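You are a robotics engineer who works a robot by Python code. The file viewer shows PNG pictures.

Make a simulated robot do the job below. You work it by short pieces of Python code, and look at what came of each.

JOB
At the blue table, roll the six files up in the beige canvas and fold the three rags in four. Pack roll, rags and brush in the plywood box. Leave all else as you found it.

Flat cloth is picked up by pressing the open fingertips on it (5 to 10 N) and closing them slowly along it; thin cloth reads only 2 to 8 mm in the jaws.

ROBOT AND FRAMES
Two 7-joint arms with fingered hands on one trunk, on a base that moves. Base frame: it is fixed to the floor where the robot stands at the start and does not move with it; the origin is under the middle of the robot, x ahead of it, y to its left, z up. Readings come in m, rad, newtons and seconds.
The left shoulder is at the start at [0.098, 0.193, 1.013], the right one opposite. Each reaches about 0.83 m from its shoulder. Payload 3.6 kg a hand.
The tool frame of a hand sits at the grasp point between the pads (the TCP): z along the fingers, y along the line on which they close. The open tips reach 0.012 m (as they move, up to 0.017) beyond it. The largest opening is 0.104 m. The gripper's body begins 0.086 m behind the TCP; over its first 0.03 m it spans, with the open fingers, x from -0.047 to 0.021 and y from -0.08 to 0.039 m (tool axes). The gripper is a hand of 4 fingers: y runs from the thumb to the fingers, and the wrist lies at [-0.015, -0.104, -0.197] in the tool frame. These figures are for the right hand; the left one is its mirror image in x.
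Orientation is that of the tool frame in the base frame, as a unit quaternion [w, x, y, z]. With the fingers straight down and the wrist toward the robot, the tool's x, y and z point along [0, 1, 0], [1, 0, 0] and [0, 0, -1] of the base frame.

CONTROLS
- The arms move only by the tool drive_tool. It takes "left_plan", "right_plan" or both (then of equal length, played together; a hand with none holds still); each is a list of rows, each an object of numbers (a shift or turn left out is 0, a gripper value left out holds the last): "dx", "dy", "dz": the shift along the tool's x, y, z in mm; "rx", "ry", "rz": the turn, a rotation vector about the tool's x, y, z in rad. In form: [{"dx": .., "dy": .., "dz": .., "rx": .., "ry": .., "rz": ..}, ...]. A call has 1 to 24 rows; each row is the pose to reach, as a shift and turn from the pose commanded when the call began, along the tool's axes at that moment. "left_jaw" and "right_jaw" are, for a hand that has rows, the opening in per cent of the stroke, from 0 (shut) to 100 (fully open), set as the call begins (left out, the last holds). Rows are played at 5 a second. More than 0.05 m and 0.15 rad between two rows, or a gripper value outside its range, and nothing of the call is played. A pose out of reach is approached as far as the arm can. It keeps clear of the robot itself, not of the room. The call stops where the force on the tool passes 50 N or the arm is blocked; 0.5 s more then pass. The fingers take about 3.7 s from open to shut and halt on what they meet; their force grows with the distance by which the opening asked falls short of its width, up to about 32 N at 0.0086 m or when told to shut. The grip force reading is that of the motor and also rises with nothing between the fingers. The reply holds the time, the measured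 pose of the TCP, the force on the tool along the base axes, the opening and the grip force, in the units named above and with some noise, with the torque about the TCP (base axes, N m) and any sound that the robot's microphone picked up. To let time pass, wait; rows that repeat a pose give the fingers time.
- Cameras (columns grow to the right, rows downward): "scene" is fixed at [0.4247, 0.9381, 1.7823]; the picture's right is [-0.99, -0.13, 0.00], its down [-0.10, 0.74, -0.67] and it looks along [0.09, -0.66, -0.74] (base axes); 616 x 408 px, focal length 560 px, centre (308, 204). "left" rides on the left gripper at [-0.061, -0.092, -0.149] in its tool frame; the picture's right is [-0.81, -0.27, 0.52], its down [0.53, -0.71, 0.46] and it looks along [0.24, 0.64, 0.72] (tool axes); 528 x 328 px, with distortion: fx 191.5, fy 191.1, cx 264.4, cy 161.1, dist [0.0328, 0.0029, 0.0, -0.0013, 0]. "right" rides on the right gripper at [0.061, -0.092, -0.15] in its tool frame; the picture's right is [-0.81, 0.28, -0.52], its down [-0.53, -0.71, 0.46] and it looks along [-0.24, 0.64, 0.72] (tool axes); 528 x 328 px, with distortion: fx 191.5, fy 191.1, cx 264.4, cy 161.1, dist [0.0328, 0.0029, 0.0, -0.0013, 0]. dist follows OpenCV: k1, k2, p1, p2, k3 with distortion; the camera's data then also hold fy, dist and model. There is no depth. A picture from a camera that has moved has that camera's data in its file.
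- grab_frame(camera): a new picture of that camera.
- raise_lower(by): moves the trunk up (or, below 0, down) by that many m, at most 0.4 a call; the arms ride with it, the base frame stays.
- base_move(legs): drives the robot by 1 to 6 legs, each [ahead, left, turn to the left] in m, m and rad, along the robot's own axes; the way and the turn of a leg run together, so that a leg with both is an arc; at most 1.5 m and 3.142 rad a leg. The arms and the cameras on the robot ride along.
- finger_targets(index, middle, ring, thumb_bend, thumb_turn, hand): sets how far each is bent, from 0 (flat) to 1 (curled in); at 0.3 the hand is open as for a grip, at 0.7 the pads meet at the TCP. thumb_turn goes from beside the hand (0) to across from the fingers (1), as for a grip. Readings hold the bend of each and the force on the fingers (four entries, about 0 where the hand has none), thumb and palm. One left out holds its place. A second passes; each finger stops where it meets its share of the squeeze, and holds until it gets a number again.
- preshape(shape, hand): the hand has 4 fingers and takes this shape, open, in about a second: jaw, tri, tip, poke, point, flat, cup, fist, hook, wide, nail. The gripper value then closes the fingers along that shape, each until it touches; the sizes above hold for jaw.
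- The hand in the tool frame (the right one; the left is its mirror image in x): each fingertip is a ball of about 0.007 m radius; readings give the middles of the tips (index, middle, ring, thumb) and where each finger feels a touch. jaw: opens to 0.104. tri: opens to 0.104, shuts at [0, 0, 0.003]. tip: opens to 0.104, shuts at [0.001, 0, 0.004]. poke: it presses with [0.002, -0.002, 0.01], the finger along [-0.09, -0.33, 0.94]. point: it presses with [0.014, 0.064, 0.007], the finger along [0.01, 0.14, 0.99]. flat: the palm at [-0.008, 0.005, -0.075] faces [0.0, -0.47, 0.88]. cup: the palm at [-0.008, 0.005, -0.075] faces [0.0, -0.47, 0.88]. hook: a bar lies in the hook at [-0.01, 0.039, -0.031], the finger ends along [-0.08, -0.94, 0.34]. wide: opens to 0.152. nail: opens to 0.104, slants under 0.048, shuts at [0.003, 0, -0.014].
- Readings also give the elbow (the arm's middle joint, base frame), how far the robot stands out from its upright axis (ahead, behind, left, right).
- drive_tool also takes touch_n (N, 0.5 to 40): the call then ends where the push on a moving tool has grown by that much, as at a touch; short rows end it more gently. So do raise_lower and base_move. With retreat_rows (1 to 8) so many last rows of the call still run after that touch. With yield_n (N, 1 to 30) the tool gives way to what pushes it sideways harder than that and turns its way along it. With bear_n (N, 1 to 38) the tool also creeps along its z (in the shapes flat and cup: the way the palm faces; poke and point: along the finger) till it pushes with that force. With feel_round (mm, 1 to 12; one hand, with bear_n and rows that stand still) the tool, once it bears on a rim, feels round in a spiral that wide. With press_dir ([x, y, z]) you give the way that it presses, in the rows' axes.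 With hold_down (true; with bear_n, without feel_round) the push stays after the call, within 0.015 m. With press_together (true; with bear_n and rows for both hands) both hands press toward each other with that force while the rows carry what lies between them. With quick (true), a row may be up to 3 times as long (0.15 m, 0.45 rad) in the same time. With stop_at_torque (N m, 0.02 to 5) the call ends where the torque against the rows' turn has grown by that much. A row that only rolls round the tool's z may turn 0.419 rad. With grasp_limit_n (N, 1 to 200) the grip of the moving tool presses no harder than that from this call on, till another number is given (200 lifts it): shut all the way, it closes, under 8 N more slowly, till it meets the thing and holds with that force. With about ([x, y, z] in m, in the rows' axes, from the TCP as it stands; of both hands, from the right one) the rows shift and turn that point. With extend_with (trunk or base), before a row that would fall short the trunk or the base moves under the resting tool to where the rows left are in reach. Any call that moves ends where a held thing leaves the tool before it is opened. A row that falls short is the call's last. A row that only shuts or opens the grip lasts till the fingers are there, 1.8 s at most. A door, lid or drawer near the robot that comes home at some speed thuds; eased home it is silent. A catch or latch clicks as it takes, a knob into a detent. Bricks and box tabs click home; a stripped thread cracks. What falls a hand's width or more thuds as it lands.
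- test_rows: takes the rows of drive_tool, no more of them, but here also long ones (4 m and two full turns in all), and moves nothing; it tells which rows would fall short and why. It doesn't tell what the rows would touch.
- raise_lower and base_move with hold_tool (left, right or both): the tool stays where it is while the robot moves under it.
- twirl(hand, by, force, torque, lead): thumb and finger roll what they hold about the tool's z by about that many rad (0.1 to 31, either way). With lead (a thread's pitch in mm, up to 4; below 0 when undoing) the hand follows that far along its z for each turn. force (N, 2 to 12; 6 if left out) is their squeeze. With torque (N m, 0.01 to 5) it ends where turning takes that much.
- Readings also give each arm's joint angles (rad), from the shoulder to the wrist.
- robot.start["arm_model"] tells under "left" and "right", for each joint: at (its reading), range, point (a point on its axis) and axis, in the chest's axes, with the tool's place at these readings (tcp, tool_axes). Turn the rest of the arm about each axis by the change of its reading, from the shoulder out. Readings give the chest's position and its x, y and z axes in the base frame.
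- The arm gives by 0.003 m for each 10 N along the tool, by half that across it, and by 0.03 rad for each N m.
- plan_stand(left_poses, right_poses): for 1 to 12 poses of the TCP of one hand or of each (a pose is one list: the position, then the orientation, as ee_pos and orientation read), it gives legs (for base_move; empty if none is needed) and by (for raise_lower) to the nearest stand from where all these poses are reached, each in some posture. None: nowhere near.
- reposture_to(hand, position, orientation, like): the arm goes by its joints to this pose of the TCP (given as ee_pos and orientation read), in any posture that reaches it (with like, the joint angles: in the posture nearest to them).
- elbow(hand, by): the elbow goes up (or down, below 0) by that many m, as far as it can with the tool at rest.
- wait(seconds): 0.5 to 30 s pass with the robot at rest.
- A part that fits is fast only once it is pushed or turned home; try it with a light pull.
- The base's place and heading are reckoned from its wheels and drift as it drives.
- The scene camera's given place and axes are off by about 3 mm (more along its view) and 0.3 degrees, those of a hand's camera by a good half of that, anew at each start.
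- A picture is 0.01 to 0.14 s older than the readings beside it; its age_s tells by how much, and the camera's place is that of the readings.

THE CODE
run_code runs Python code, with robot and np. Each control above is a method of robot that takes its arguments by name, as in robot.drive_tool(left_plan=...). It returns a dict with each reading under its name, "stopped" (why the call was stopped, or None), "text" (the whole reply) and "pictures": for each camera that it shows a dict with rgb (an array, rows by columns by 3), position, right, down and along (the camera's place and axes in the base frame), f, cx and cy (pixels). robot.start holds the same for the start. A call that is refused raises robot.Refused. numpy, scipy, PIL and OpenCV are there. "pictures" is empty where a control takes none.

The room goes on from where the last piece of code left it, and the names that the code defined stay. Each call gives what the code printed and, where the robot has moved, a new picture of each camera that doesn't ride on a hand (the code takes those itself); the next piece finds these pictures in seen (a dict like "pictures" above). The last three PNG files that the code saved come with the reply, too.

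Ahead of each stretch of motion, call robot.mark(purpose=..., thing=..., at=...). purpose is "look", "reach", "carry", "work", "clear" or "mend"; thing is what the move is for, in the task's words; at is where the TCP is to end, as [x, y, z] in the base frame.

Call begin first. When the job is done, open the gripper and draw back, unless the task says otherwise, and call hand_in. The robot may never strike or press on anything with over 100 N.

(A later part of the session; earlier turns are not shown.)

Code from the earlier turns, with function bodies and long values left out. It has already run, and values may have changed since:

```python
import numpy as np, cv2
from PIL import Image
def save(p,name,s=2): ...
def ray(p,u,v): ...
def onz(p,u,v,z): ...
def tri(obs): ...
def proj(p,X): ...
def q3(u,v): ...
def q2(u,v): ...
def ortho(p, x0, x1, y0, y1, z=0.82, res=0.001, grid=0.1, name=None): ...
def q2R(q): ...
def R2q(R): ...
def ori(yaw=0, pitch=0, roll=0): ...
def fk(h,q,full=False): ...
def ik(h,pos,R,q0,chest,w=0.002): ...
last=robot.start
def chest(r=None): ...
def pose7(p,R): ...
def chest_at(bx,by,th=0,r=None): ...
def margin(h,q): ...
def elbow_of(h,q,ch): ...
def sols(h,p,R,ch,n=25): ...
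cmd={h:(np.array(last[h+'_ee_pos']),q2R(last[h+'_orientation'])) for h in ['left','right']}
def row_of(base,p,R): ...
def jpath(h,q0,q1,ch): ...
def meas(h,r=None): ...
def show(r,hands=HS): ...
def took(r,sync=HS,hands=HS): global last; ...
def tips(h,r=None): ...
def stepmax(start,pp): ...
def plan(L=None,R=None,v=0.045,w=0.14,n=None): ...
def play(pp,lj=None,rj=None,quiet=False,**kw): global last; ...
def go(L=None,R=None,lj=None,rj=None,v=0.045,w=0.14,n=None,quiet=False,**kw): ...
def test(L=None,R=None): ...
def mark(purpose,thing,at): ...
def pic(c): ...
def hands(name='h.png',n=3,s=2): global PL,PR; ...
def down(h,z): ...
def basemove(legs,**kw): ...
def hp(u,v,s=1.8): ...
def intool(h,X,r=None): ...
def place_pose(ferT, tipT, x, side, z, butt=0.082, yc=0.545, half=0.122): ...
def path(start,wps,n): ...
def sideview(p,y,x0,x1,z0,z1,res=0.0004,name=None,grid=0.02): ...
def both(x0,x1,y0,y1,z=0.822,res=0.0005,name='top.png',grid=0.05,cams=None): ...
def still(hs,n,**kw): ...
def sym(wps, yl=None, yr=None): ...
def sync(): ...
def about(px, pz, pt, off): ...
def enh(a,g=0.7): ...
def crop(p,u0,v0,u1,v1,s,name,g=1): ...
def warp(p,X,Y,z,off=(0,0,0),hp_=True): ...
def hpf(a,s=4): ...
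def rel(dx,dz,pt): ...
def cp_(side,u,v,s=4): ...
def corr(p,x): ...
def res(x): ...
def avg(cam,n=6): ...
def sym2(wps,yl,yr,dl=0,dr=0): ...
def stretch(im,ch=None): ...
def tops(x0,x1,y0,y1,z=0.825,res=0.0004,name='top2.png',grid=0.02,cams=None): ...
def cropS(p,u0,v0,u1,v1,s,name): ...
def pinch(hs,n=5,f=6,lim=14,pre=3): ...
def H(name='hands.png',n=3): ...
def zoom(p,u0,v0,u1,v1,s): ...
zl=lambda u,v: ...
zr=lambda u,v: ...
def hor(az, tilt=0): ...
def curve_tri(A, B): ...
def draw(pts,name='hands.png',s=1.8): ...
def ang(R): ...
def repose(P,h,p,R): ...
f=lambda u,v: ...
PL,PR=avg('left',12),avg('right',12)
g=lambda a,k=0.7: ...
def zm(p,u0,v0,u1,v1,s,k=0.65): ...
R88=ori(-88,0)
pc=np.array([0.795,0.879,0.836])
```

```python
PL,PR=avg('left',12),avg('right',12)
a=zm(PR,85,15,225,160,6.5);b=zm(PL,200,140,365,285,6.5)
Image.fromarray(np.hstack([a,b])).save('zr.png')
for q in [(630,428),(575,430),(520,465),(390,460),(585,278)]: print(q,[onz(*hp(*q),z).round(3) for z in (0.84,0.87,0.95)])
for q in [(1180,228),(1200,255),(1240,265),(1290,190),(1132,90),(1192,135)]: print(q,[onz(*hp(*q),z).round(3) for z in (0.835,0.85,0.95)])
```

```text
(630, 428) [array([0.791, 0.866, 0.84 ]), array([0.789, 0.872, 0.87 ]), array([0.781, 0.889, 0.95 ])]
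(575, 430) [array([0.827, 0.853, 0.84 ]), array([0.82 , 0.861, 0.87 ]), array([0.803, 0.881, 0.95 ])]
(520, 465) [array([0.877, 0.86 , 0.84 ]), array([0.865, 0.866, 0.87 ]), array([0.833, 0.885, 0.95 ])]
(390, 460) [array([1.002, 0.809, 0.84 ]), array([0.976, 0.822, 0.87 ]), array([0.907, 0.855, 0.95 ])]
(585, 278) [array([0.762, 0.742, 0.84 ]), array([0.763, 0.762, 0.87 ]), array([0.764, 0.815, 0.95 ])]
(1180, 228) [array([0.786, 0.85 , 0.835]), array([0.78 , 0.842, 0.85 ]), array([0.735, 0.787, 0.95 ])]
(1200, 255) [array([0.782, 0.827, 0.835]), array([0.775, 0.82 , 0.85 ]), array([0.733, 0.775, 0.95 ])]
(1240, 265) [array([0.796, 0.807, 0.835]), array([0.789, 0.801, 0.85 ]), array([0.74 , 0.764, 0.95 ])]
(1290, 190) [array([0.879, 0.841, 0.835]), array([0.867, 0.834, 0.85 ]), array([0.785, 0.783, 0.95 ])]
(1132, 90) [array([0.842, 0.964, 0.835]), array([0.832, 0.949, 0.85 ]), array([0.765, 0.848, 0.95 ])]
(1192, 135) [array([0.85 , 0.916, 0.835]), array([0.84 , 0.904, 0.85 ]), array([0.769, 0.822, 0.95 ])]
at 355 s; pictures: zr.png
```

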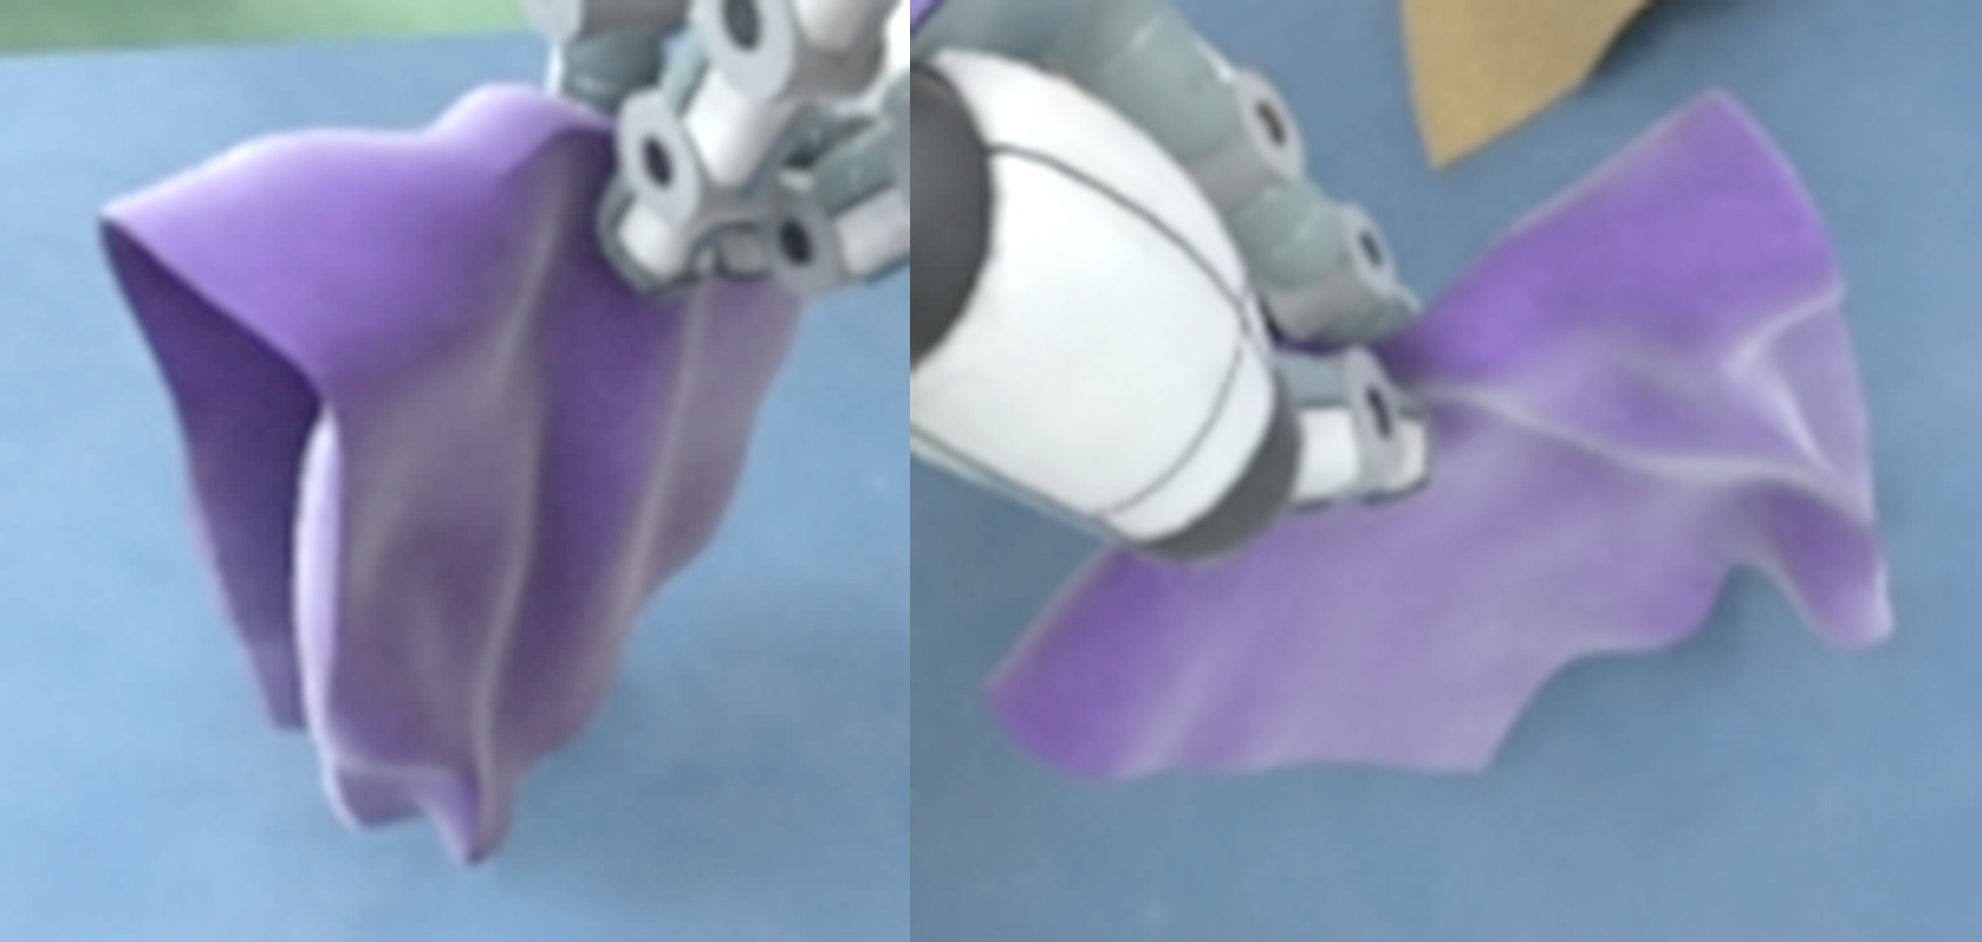

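```python
x=0.83
mark('work','purple rag',[x,0.975,0.838])
L=[((x,0.812,0.952),R88),((x,0.86,0.922),R88),((x,0.91,0.888),R88),((x,0.96,0.848),R88),((x,0.975,0.838),R88)]
r=go(L=L,v=0.02)
H()
```

```text
t 357.9 stopped: None
  left [0.8311 0.9743 0.8384] ypr [-88.2   0.3   0.3] F [0.4, -0.3, 1.7] w 0.0 gf 27.9 ff [0.1, 0.0, 0.0, 0.0, 0.0, 0.0] q [ 1.61  0.55 -1.    1.23  1.63 -1.34 -1.05]
   left joints allow a turn about the tool's z of: [0.873, -3.84] | stops so far: 1
at 358 s; pictures: scene, hands.png
```

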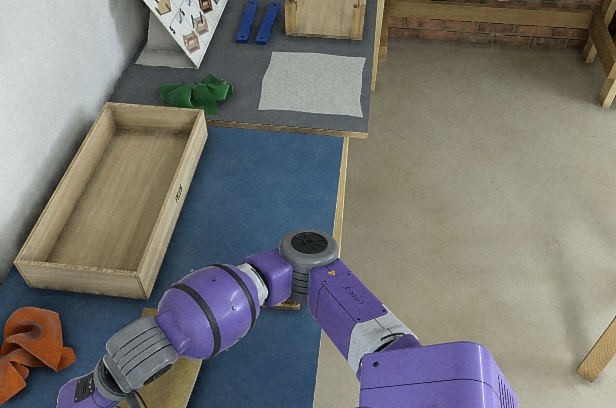

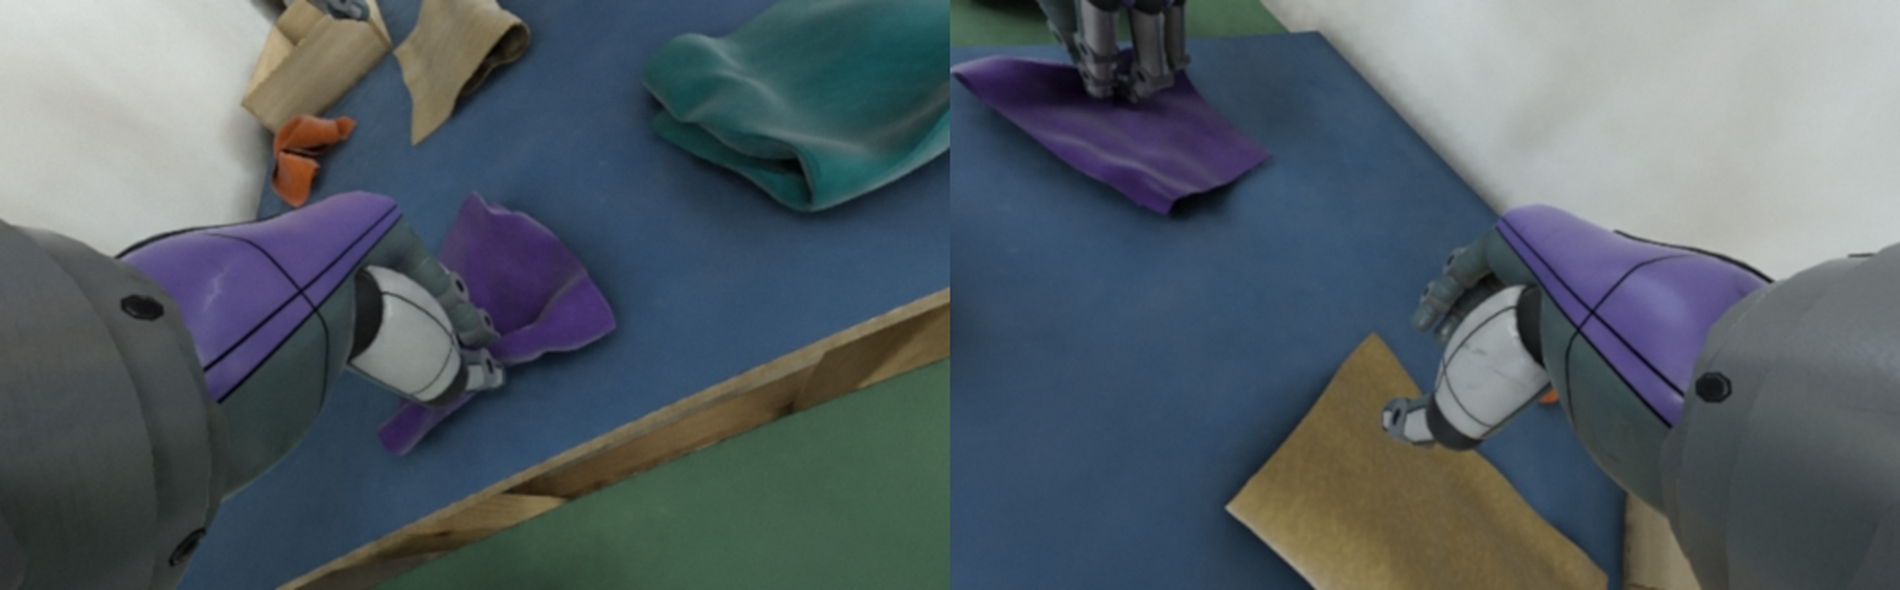

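```python
mark('clear','purple rag',[0.85,0.97,0.94])
r=go(L=[((x,0.992,0.839),R88)],n=6,lj=40,quiet=True)
r=go(L=[((x,0.992,0.87),R88),((0.85,0.975,0.945),ori(-30,0))],lj=45)
H();tops(0.72,0.96,0.78,1.04,0.826,0.0004)
```

```text
t 361.8 stopped: None
  left [0.8504 0.9745 0.9451] ypr [-30.1   0.5  -0.1] F [0.7, -0.4, 0.6] w 0.0455 gf 0.1 ff [0.1, 0.0, 0.0, 0.1, 0.0, 0.0] q [ 1.74  0.68 -1.03  1.7   1.09 -1.28  0.37]
   left joints allow a turn about the tool's z of: [1.745, -2.618] | stops so far: 1
at 362 s; pictures: scene, hands.png, top2.png
```

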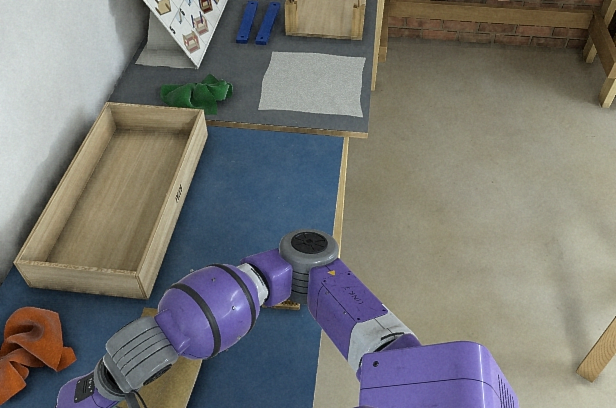

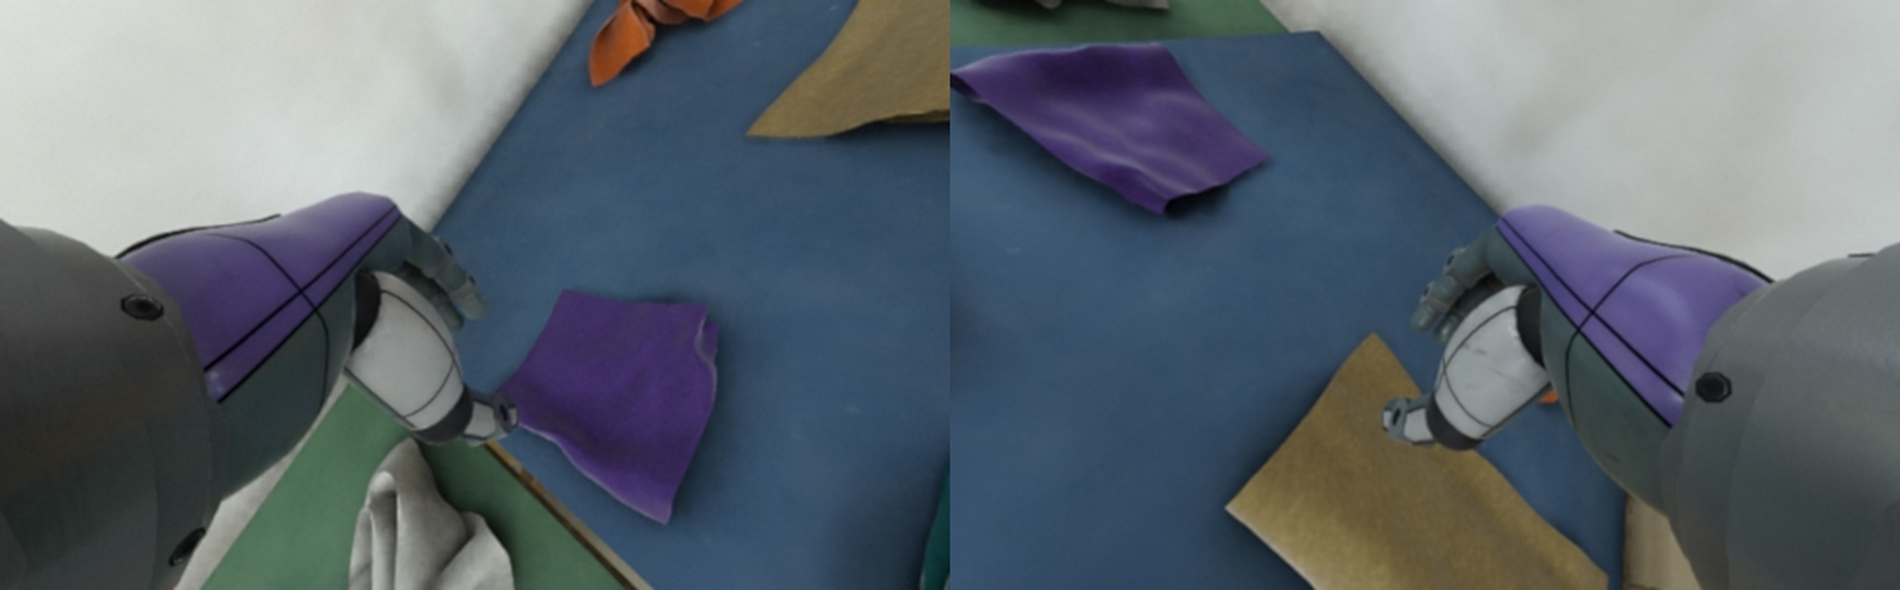

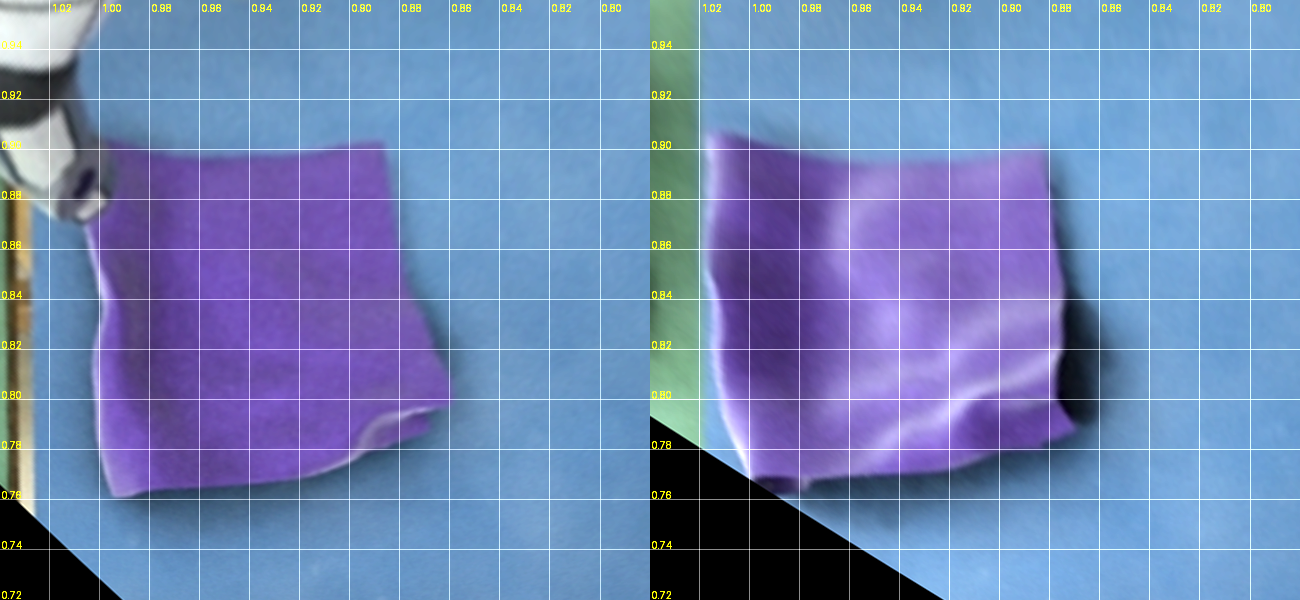

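```python
S=avg('scene',10)
Image.fromarray(zm(S,0,295,100,408,9,0.8)).save('zs.png')
ortho(S,0.86,1.12,0.38,0.68,z=0.835,res=0.0004,grid=0.02,name='tops.png')
```

```text
at 362 s; pictures: zs.png, tops.png
```

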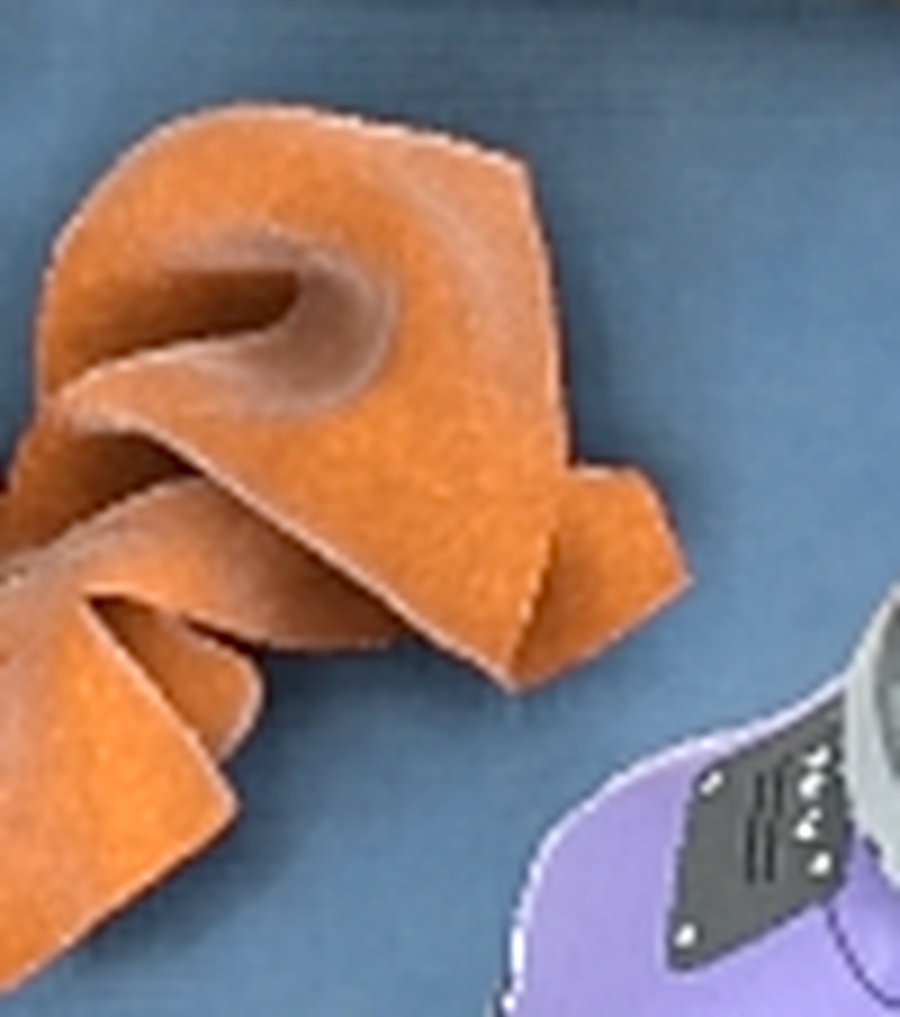

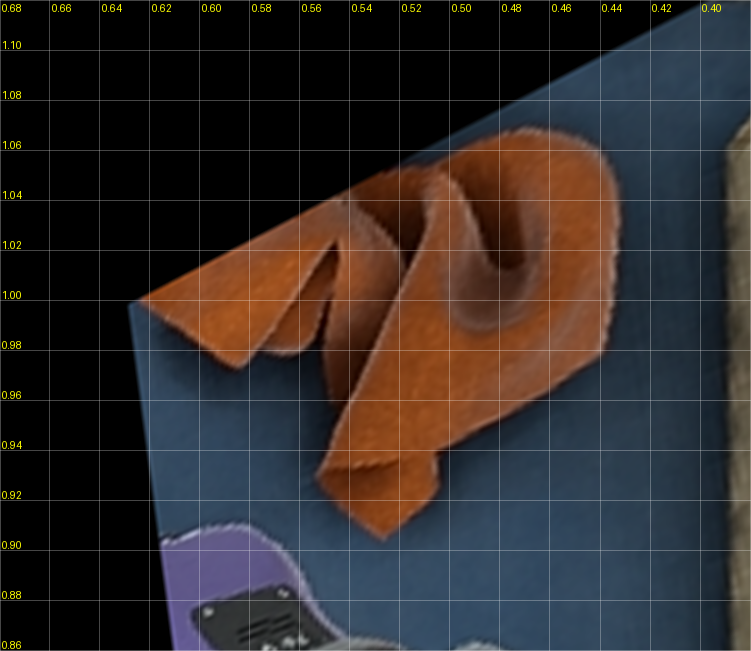

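```python
mark('reach','orange rag',[0.90,0.48,0.95])
r=basemove([[-0.015,-0.31,0]])
print(last['robot x, y, heading'])
r=go(L=[((0.93,0.665,0.95),ori(-10,0))],R=[((0.84,0.43,0.955),ori(10,0)),((0.92,0.455,0.955),ori(10,0))])
H();tops(0.86,1.12,0.38,0.68,0.835,0.0005)
```

```text
t 365.2 stopped: None
  left [0.8357 0.6659 0.9451] ypr [-30.3   0.5  -0.1] F [0.0, -0.1, 0.1] w 0.0455 gf 0.1 ff [0.1, 0.0, 0.1, 0.0, 0.0, 0.0] q [ 1.74  0.69 -1.03  1.7   1.09 -1.28  0.37]
  right [0.764  0.3715 0.9317] ypr [14.8 -0.4 -0. ] F [-0.1, 0.2, -0.3] w 0.0392 gf 0.0 ff [0.1, 0.0, 0.1, 0.0, 0.0, 0.0] q [ 1.59  0.99 -0.96  2.06  1.   -1.35  0.69]
   stops so far: 1
[0.2318, 0.559, 0.001]
t 367.2 stopped: None
  left [0.93   0.6643 0.9503] ypr [-9.9  0.  -0.2] F [0.3, 0.1, 0.0] w 0.0455 gf 0.1 ff [0.0, 0.1, 0.0, 0.0, 0.0, 0.0] q [ 1.85  0.43 -1.06  1.25  0.89 -1.31  0.53]
  right [0.9198 0.4546 0.955 ] ypr [10.2  0.2  0.1] F [-0.2, 0.4, -0.1] w 0.0392 gf 0.1 ff [0.0, 0.0, 0.1, 0.1, 0.1, 0.1] q [ 1.84  0.45 -1.05  1.32  0.88 -1.33  0.56]
   left joints allow a turn about the tool's z of: [1.047, -1.396] | right joints allow a turn about the tool's z of: [1.396, -1.047] | stops so far: 1
at 367 s; pictures: scene, hands.png, top2.png
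```

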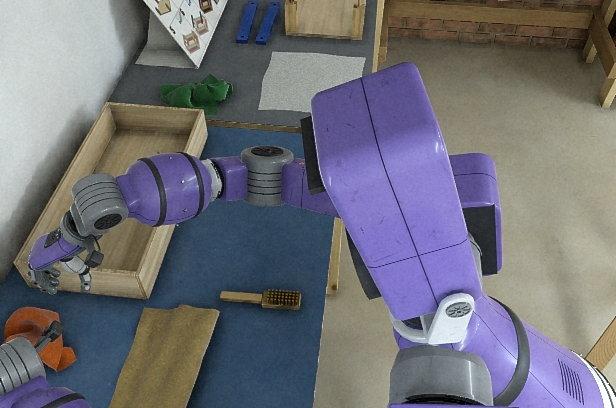

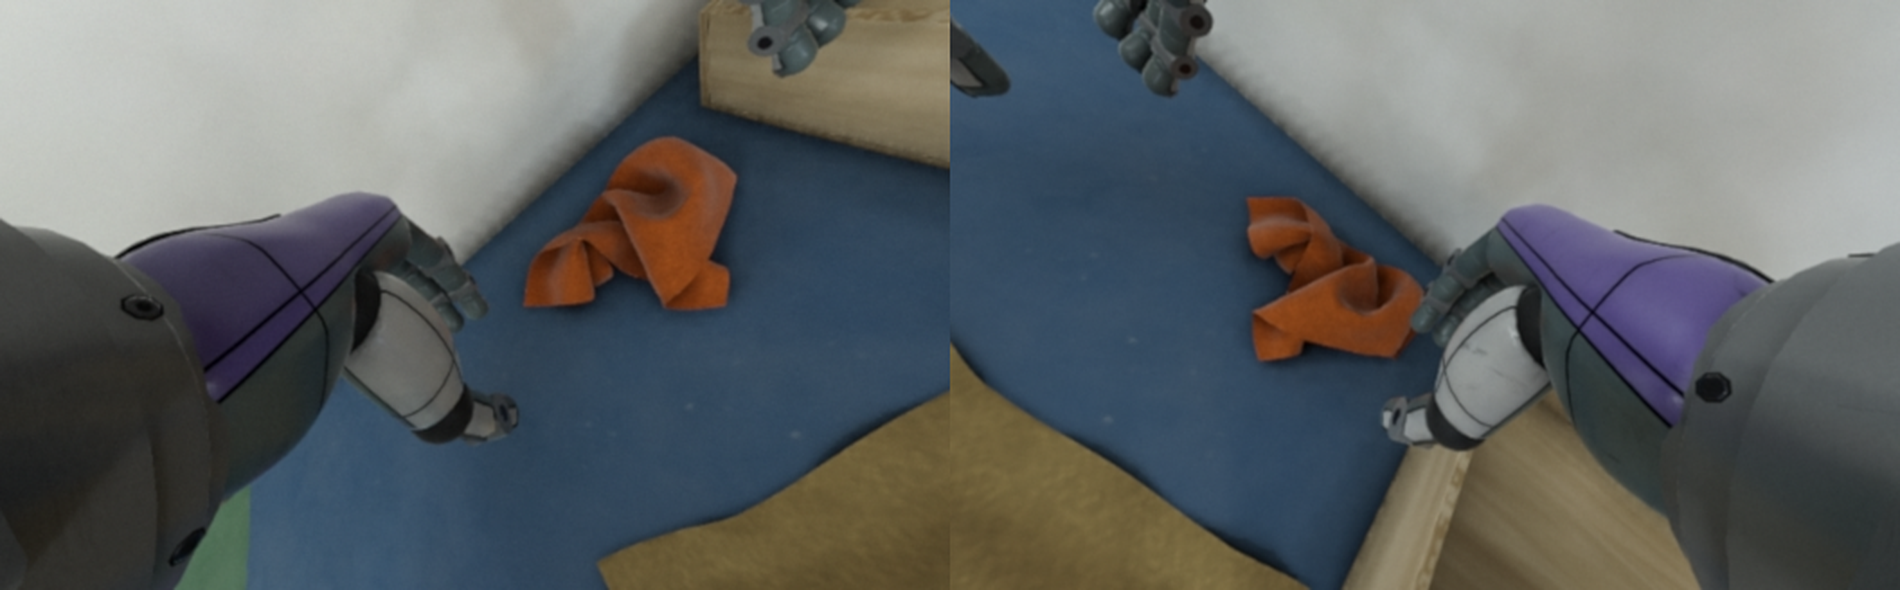

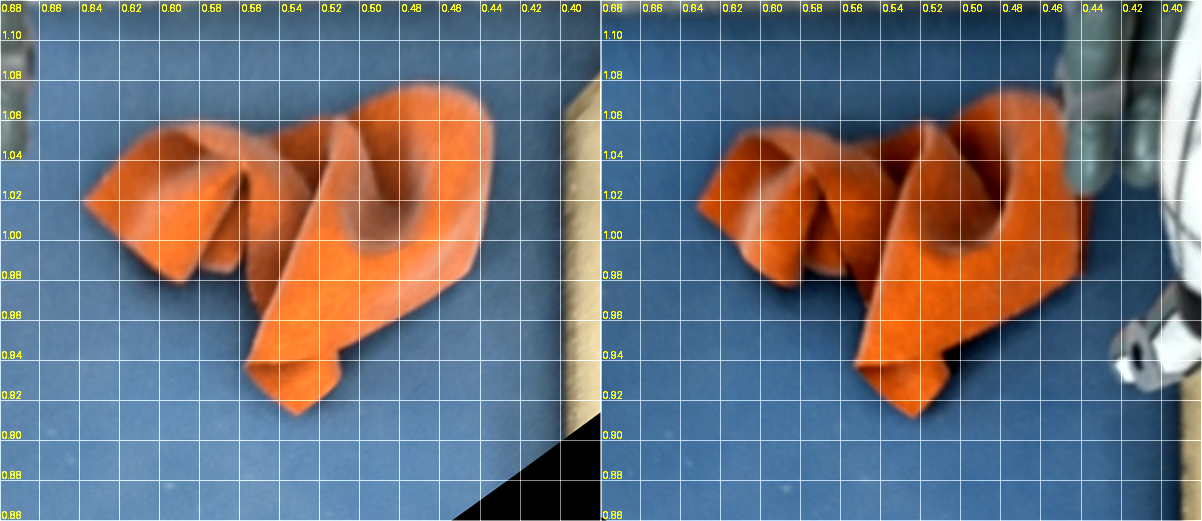

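```python
PL,PR=avg('left',14),avg('right',14)
Image.fromarray(zm(PL,282,68,418,180,10,0.8)).save('zl.png');Image.fromarray(zm(PR,155,100,275,210,10,0.8)).save('zr.png')
for a,b in [((524,305),(1246,197)),((724,307),(1259,360)),((737,177),(1396,357)),((668,309),(1252,314)),((594,301),(1262,258)),((728,270),(1300,353))]: print(a,tri([hp(*a),hp(*b)]))
```

```text
(524, 305) (array([1.0241, 0.6383, 0.8261]), [0.0014, 0.0014])
(724, 307) (array([0.9184, 0.5263, 0.8148]), [0.0002, 0.0002])
(737, 177) (array([0.9932, 0.4365, 0.8203]), [0.001, 0.001])
(668, 309) (array([0.9388, 0.5546, 0.8246]), [0.0006, 0.0006])
(594, 301) (array([0.988 , 0.5879, 0.8165]), [0.0007, 0.0007])
(728, 270) (array([0.9357, 0.5063, 0.8258]), [0.0018, 0.0018])
at 367 s; pictures: zl.png, zr.png
```

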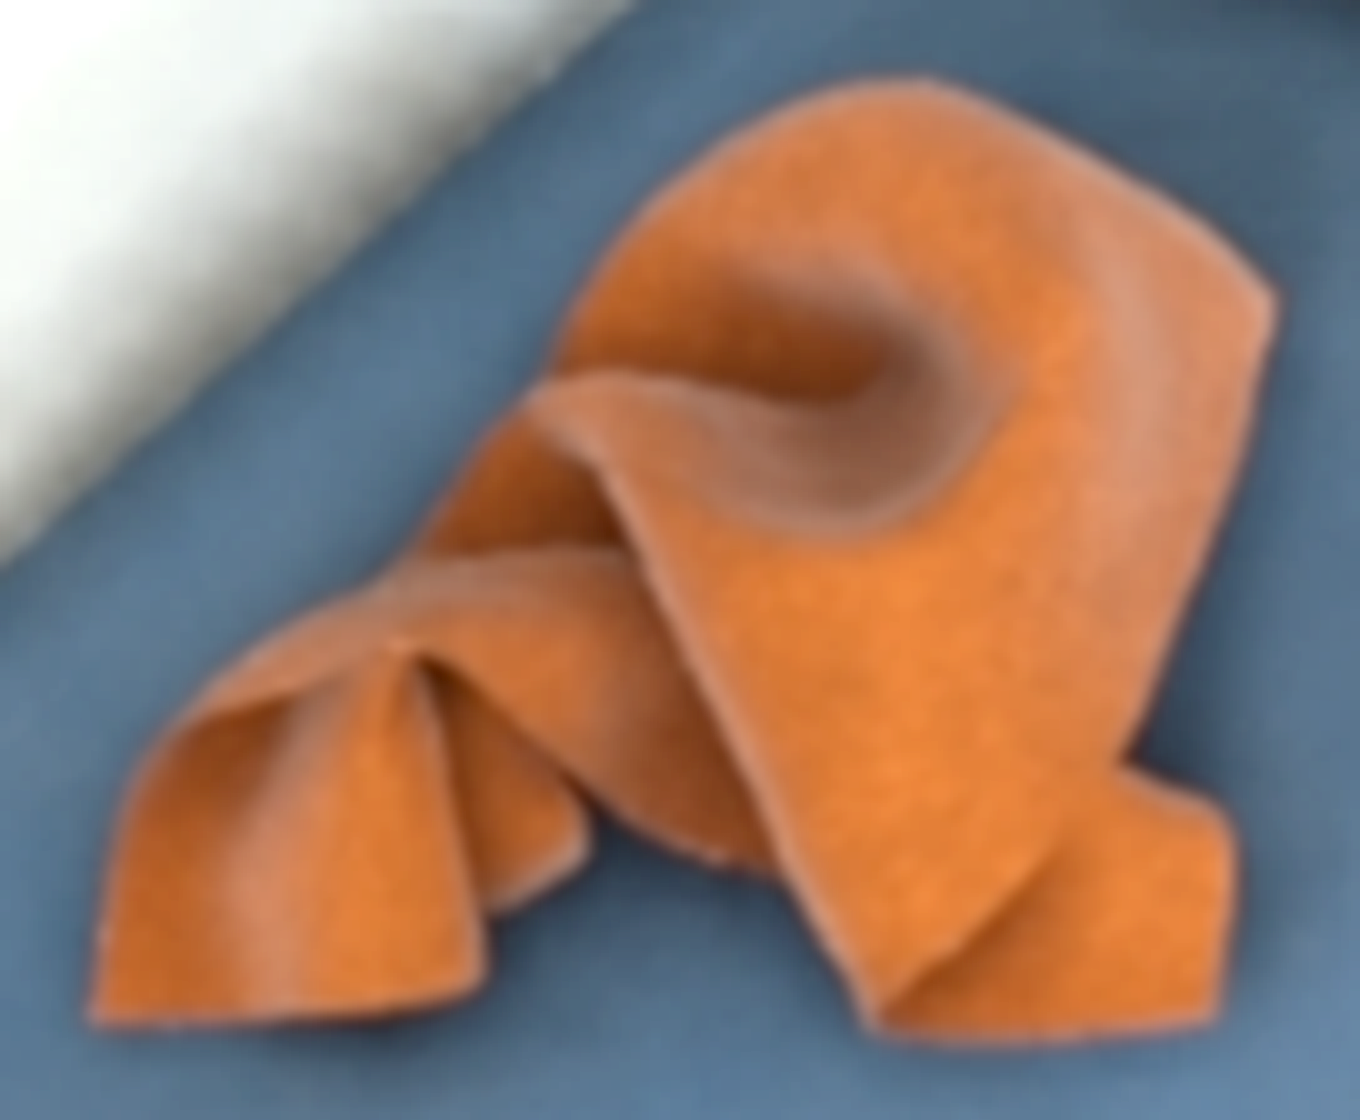

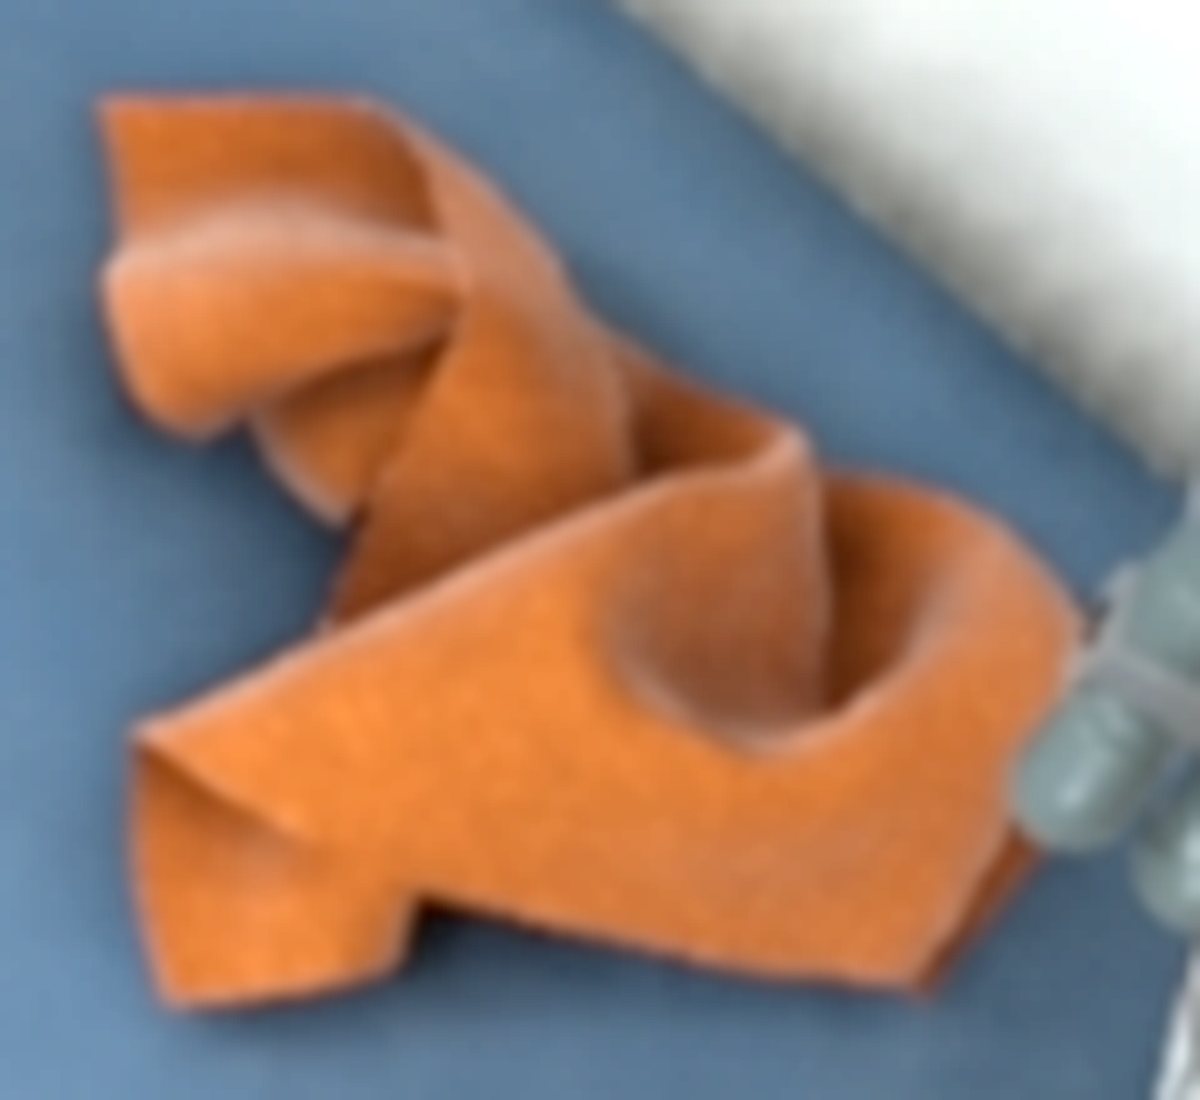

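```python
pc=np.array([0.934,0.531,0.836]);Rr=ori(10,0)
mark('reach','orange rag',pc)
r=go(L=[((0.83,0.745,0.97),ori(-25,0))],R=[(pc+[0,0,0.05],Rr),(pc,Rr)],rj=45,v=0.035)
r=still(['right'],3,bear_n=7,quiet=True)
H('h1.png')
mark('work','orange rag',pc)
for k in range(3):
    r=still(['right'],8,bear_n=7,grasp_limit_n=28,rj=0)
    if not r['stopped']: break
print(last['right_fingertips'])
H()
```

```text
t 369.1 stopped: None
  left [0.8296 0.7441 0.9701] ypr [-24.9   0.1   0.1] F [0.6, 0.0, 0.1] w 0.0455 gf 0.1 ff [0.0, 0.0, 0.0, 0.0, 0.0, 0.0] q [ 1.73  0.85 -0.94  1.74  1.16 -1.32  0.32]
  right [0.9343 0.5305 0.8362] ypr [10.1  0.2  0.1] F [-0.2, 0.1, -0.1] w 0.0459 gf 0.0 ff [0.1, 0.0, 0.0, 0.1, 0.1, 0.0] q [ 1.69  0.22 -1.13  1.06  0.69 -1.11  0.62]
   left joints allow a turn about the tool's z of: [1.745, -2.793] | right joints allow a turn about the tool's z of: [1.047, -0.873] | stops so far: 1
t 374.4 stopped: None
  right [0.9347 0.5316 0.8333] ypr [10.2  0.7  0.1] F [-3.2, 1.7, 6.8] w 0.0 gf 28.2 ff [0.0, 0.0, 0.0, 0.1, 0.0, 0.0] q [ 1.68  0.22 -1.12  1.05  0.68 -1.09  0.62]
   right joints allow a turn about the tool's z of: [1.047, -0.873] | stops so far: 1
[[0.0075, 0.0042, 0.005], [-0.011, 0.004, 0.005], [-0.0277, 0.0007, 0.001], [-0.0005, -0.0066, 0.0051]]
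at 375 s; pictures: scene, h1.png, hands.png
```

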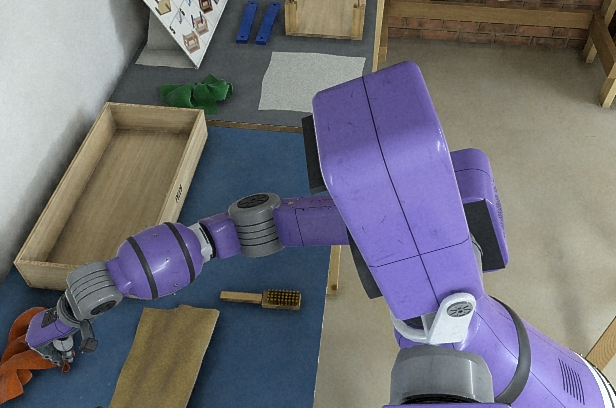

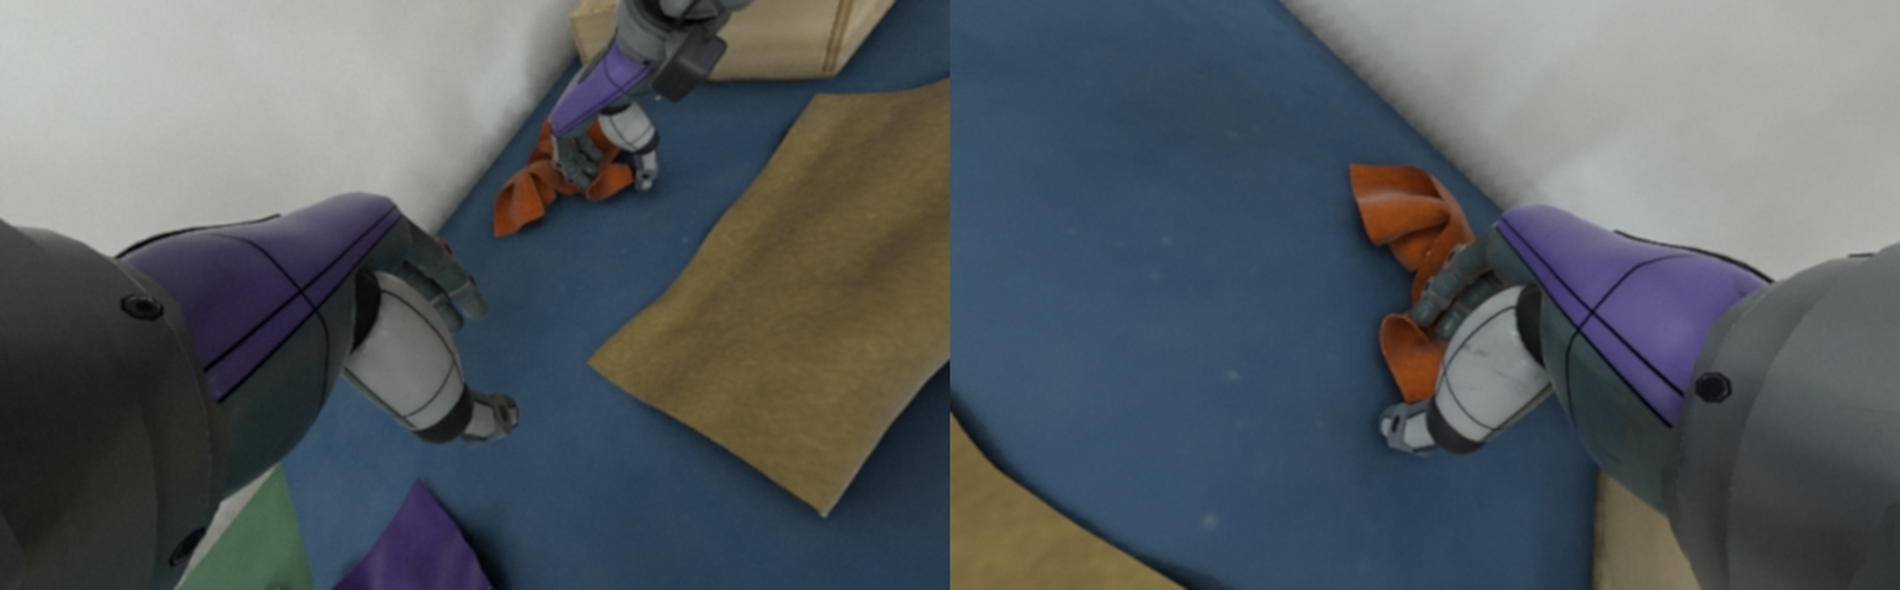

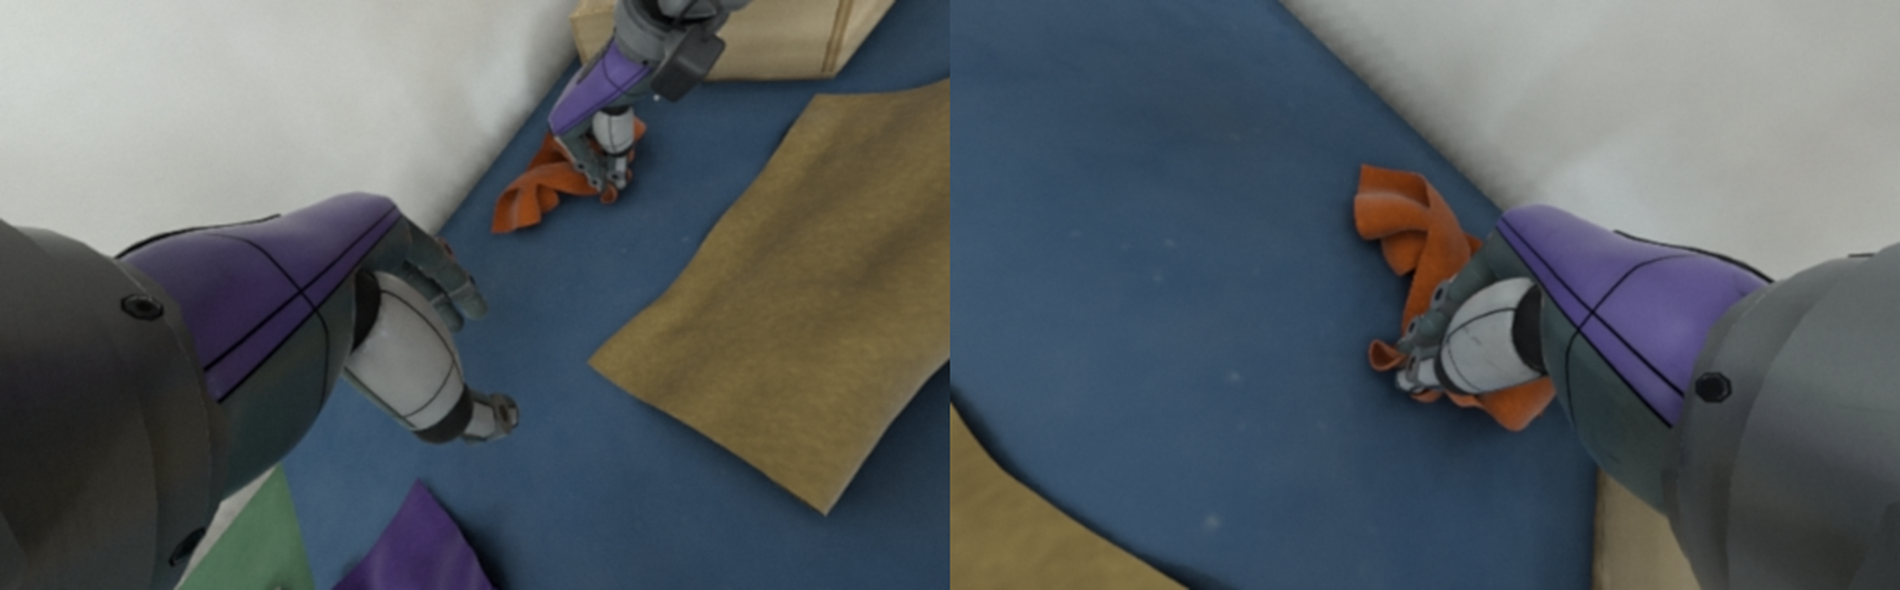

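```python
Rh=[((0.932,0.531,0.93),ori(10,0)),((0.89,0.52,1.11),ori(10,12)),((0.83,0.50,1.22),ori(10,25))]
L=[((0.80,0.70,0.99),hor(-100,20))]
test(L=L,R=Rh)
mark('work','orange rag',Rh[-1][0])
r=go(L=L,R=Rh,lj=65,v=0.04)
sync();H()
```

```text
every row is in reach
t 379.0 stopped: None
  left [0.7997 0.6998 0.9898] ypr [ -9.8  -0.2 -70.1] F [0.9, 0.2, 0.2] w 0.0666 gf 0.0 ff [0.1, 0.0, 0.0, 0.1, 0.0, 0.0] q [ 1.19  0.9  -0.53  1.63  2.   -0.85  0.4 ]
  right [0.8325 0.5007 1.2164] ypr [10.  24.4 -0.2] F [0.0, 0.2, -0.7] w 0.0 gf 27.5 ff [0.0, 0.1, 0.0, 0.0, 0.1, 0.1] q [ 2.13  0.46 -0.84  1.79  0.8  -1.67  0.81]
   left joints allow a turn about the tool's z of: [1.571, -2.269] | right joints allow a turn about the tool's z of: [2.269, -2.094] | stops so far: 1
at 380 s; pictures: scene, hands.png
```

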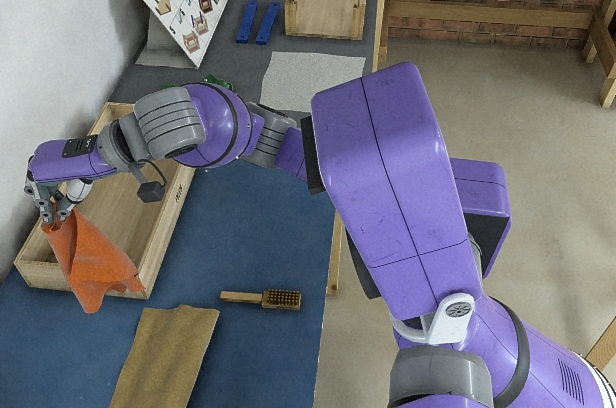

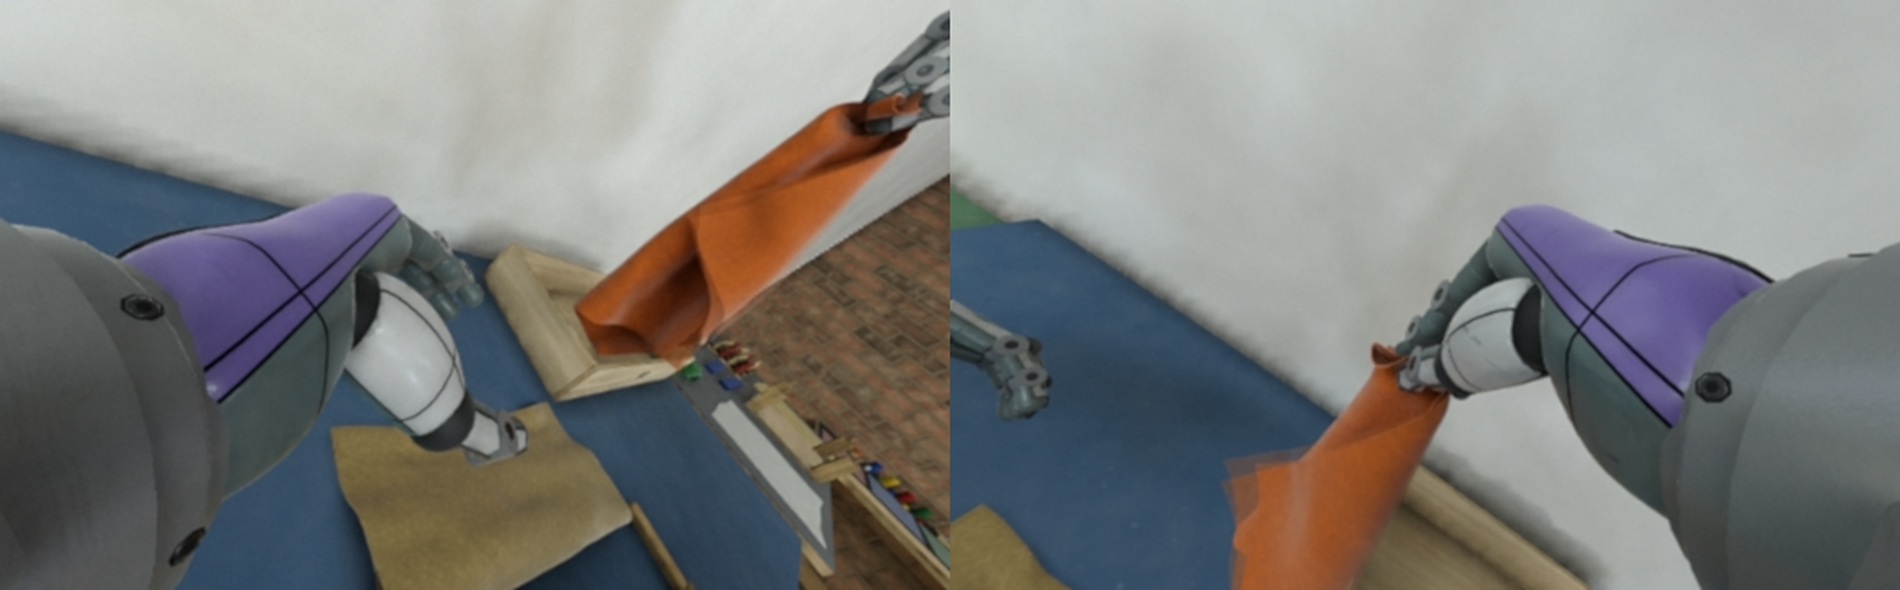

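```python
import time;time.sleep(1.5)
S=avg('scene',6);H(n=6)
Image.fromarray(zm(S,20,185,170,325,7,0.8)).save('zs.png')
Image.fromarray(zm(PL,300,35,528,225,6,0.7)).save('zl.png')
```

```text
at 384 s; pictures: hands.png, zs.png, zl.png
```

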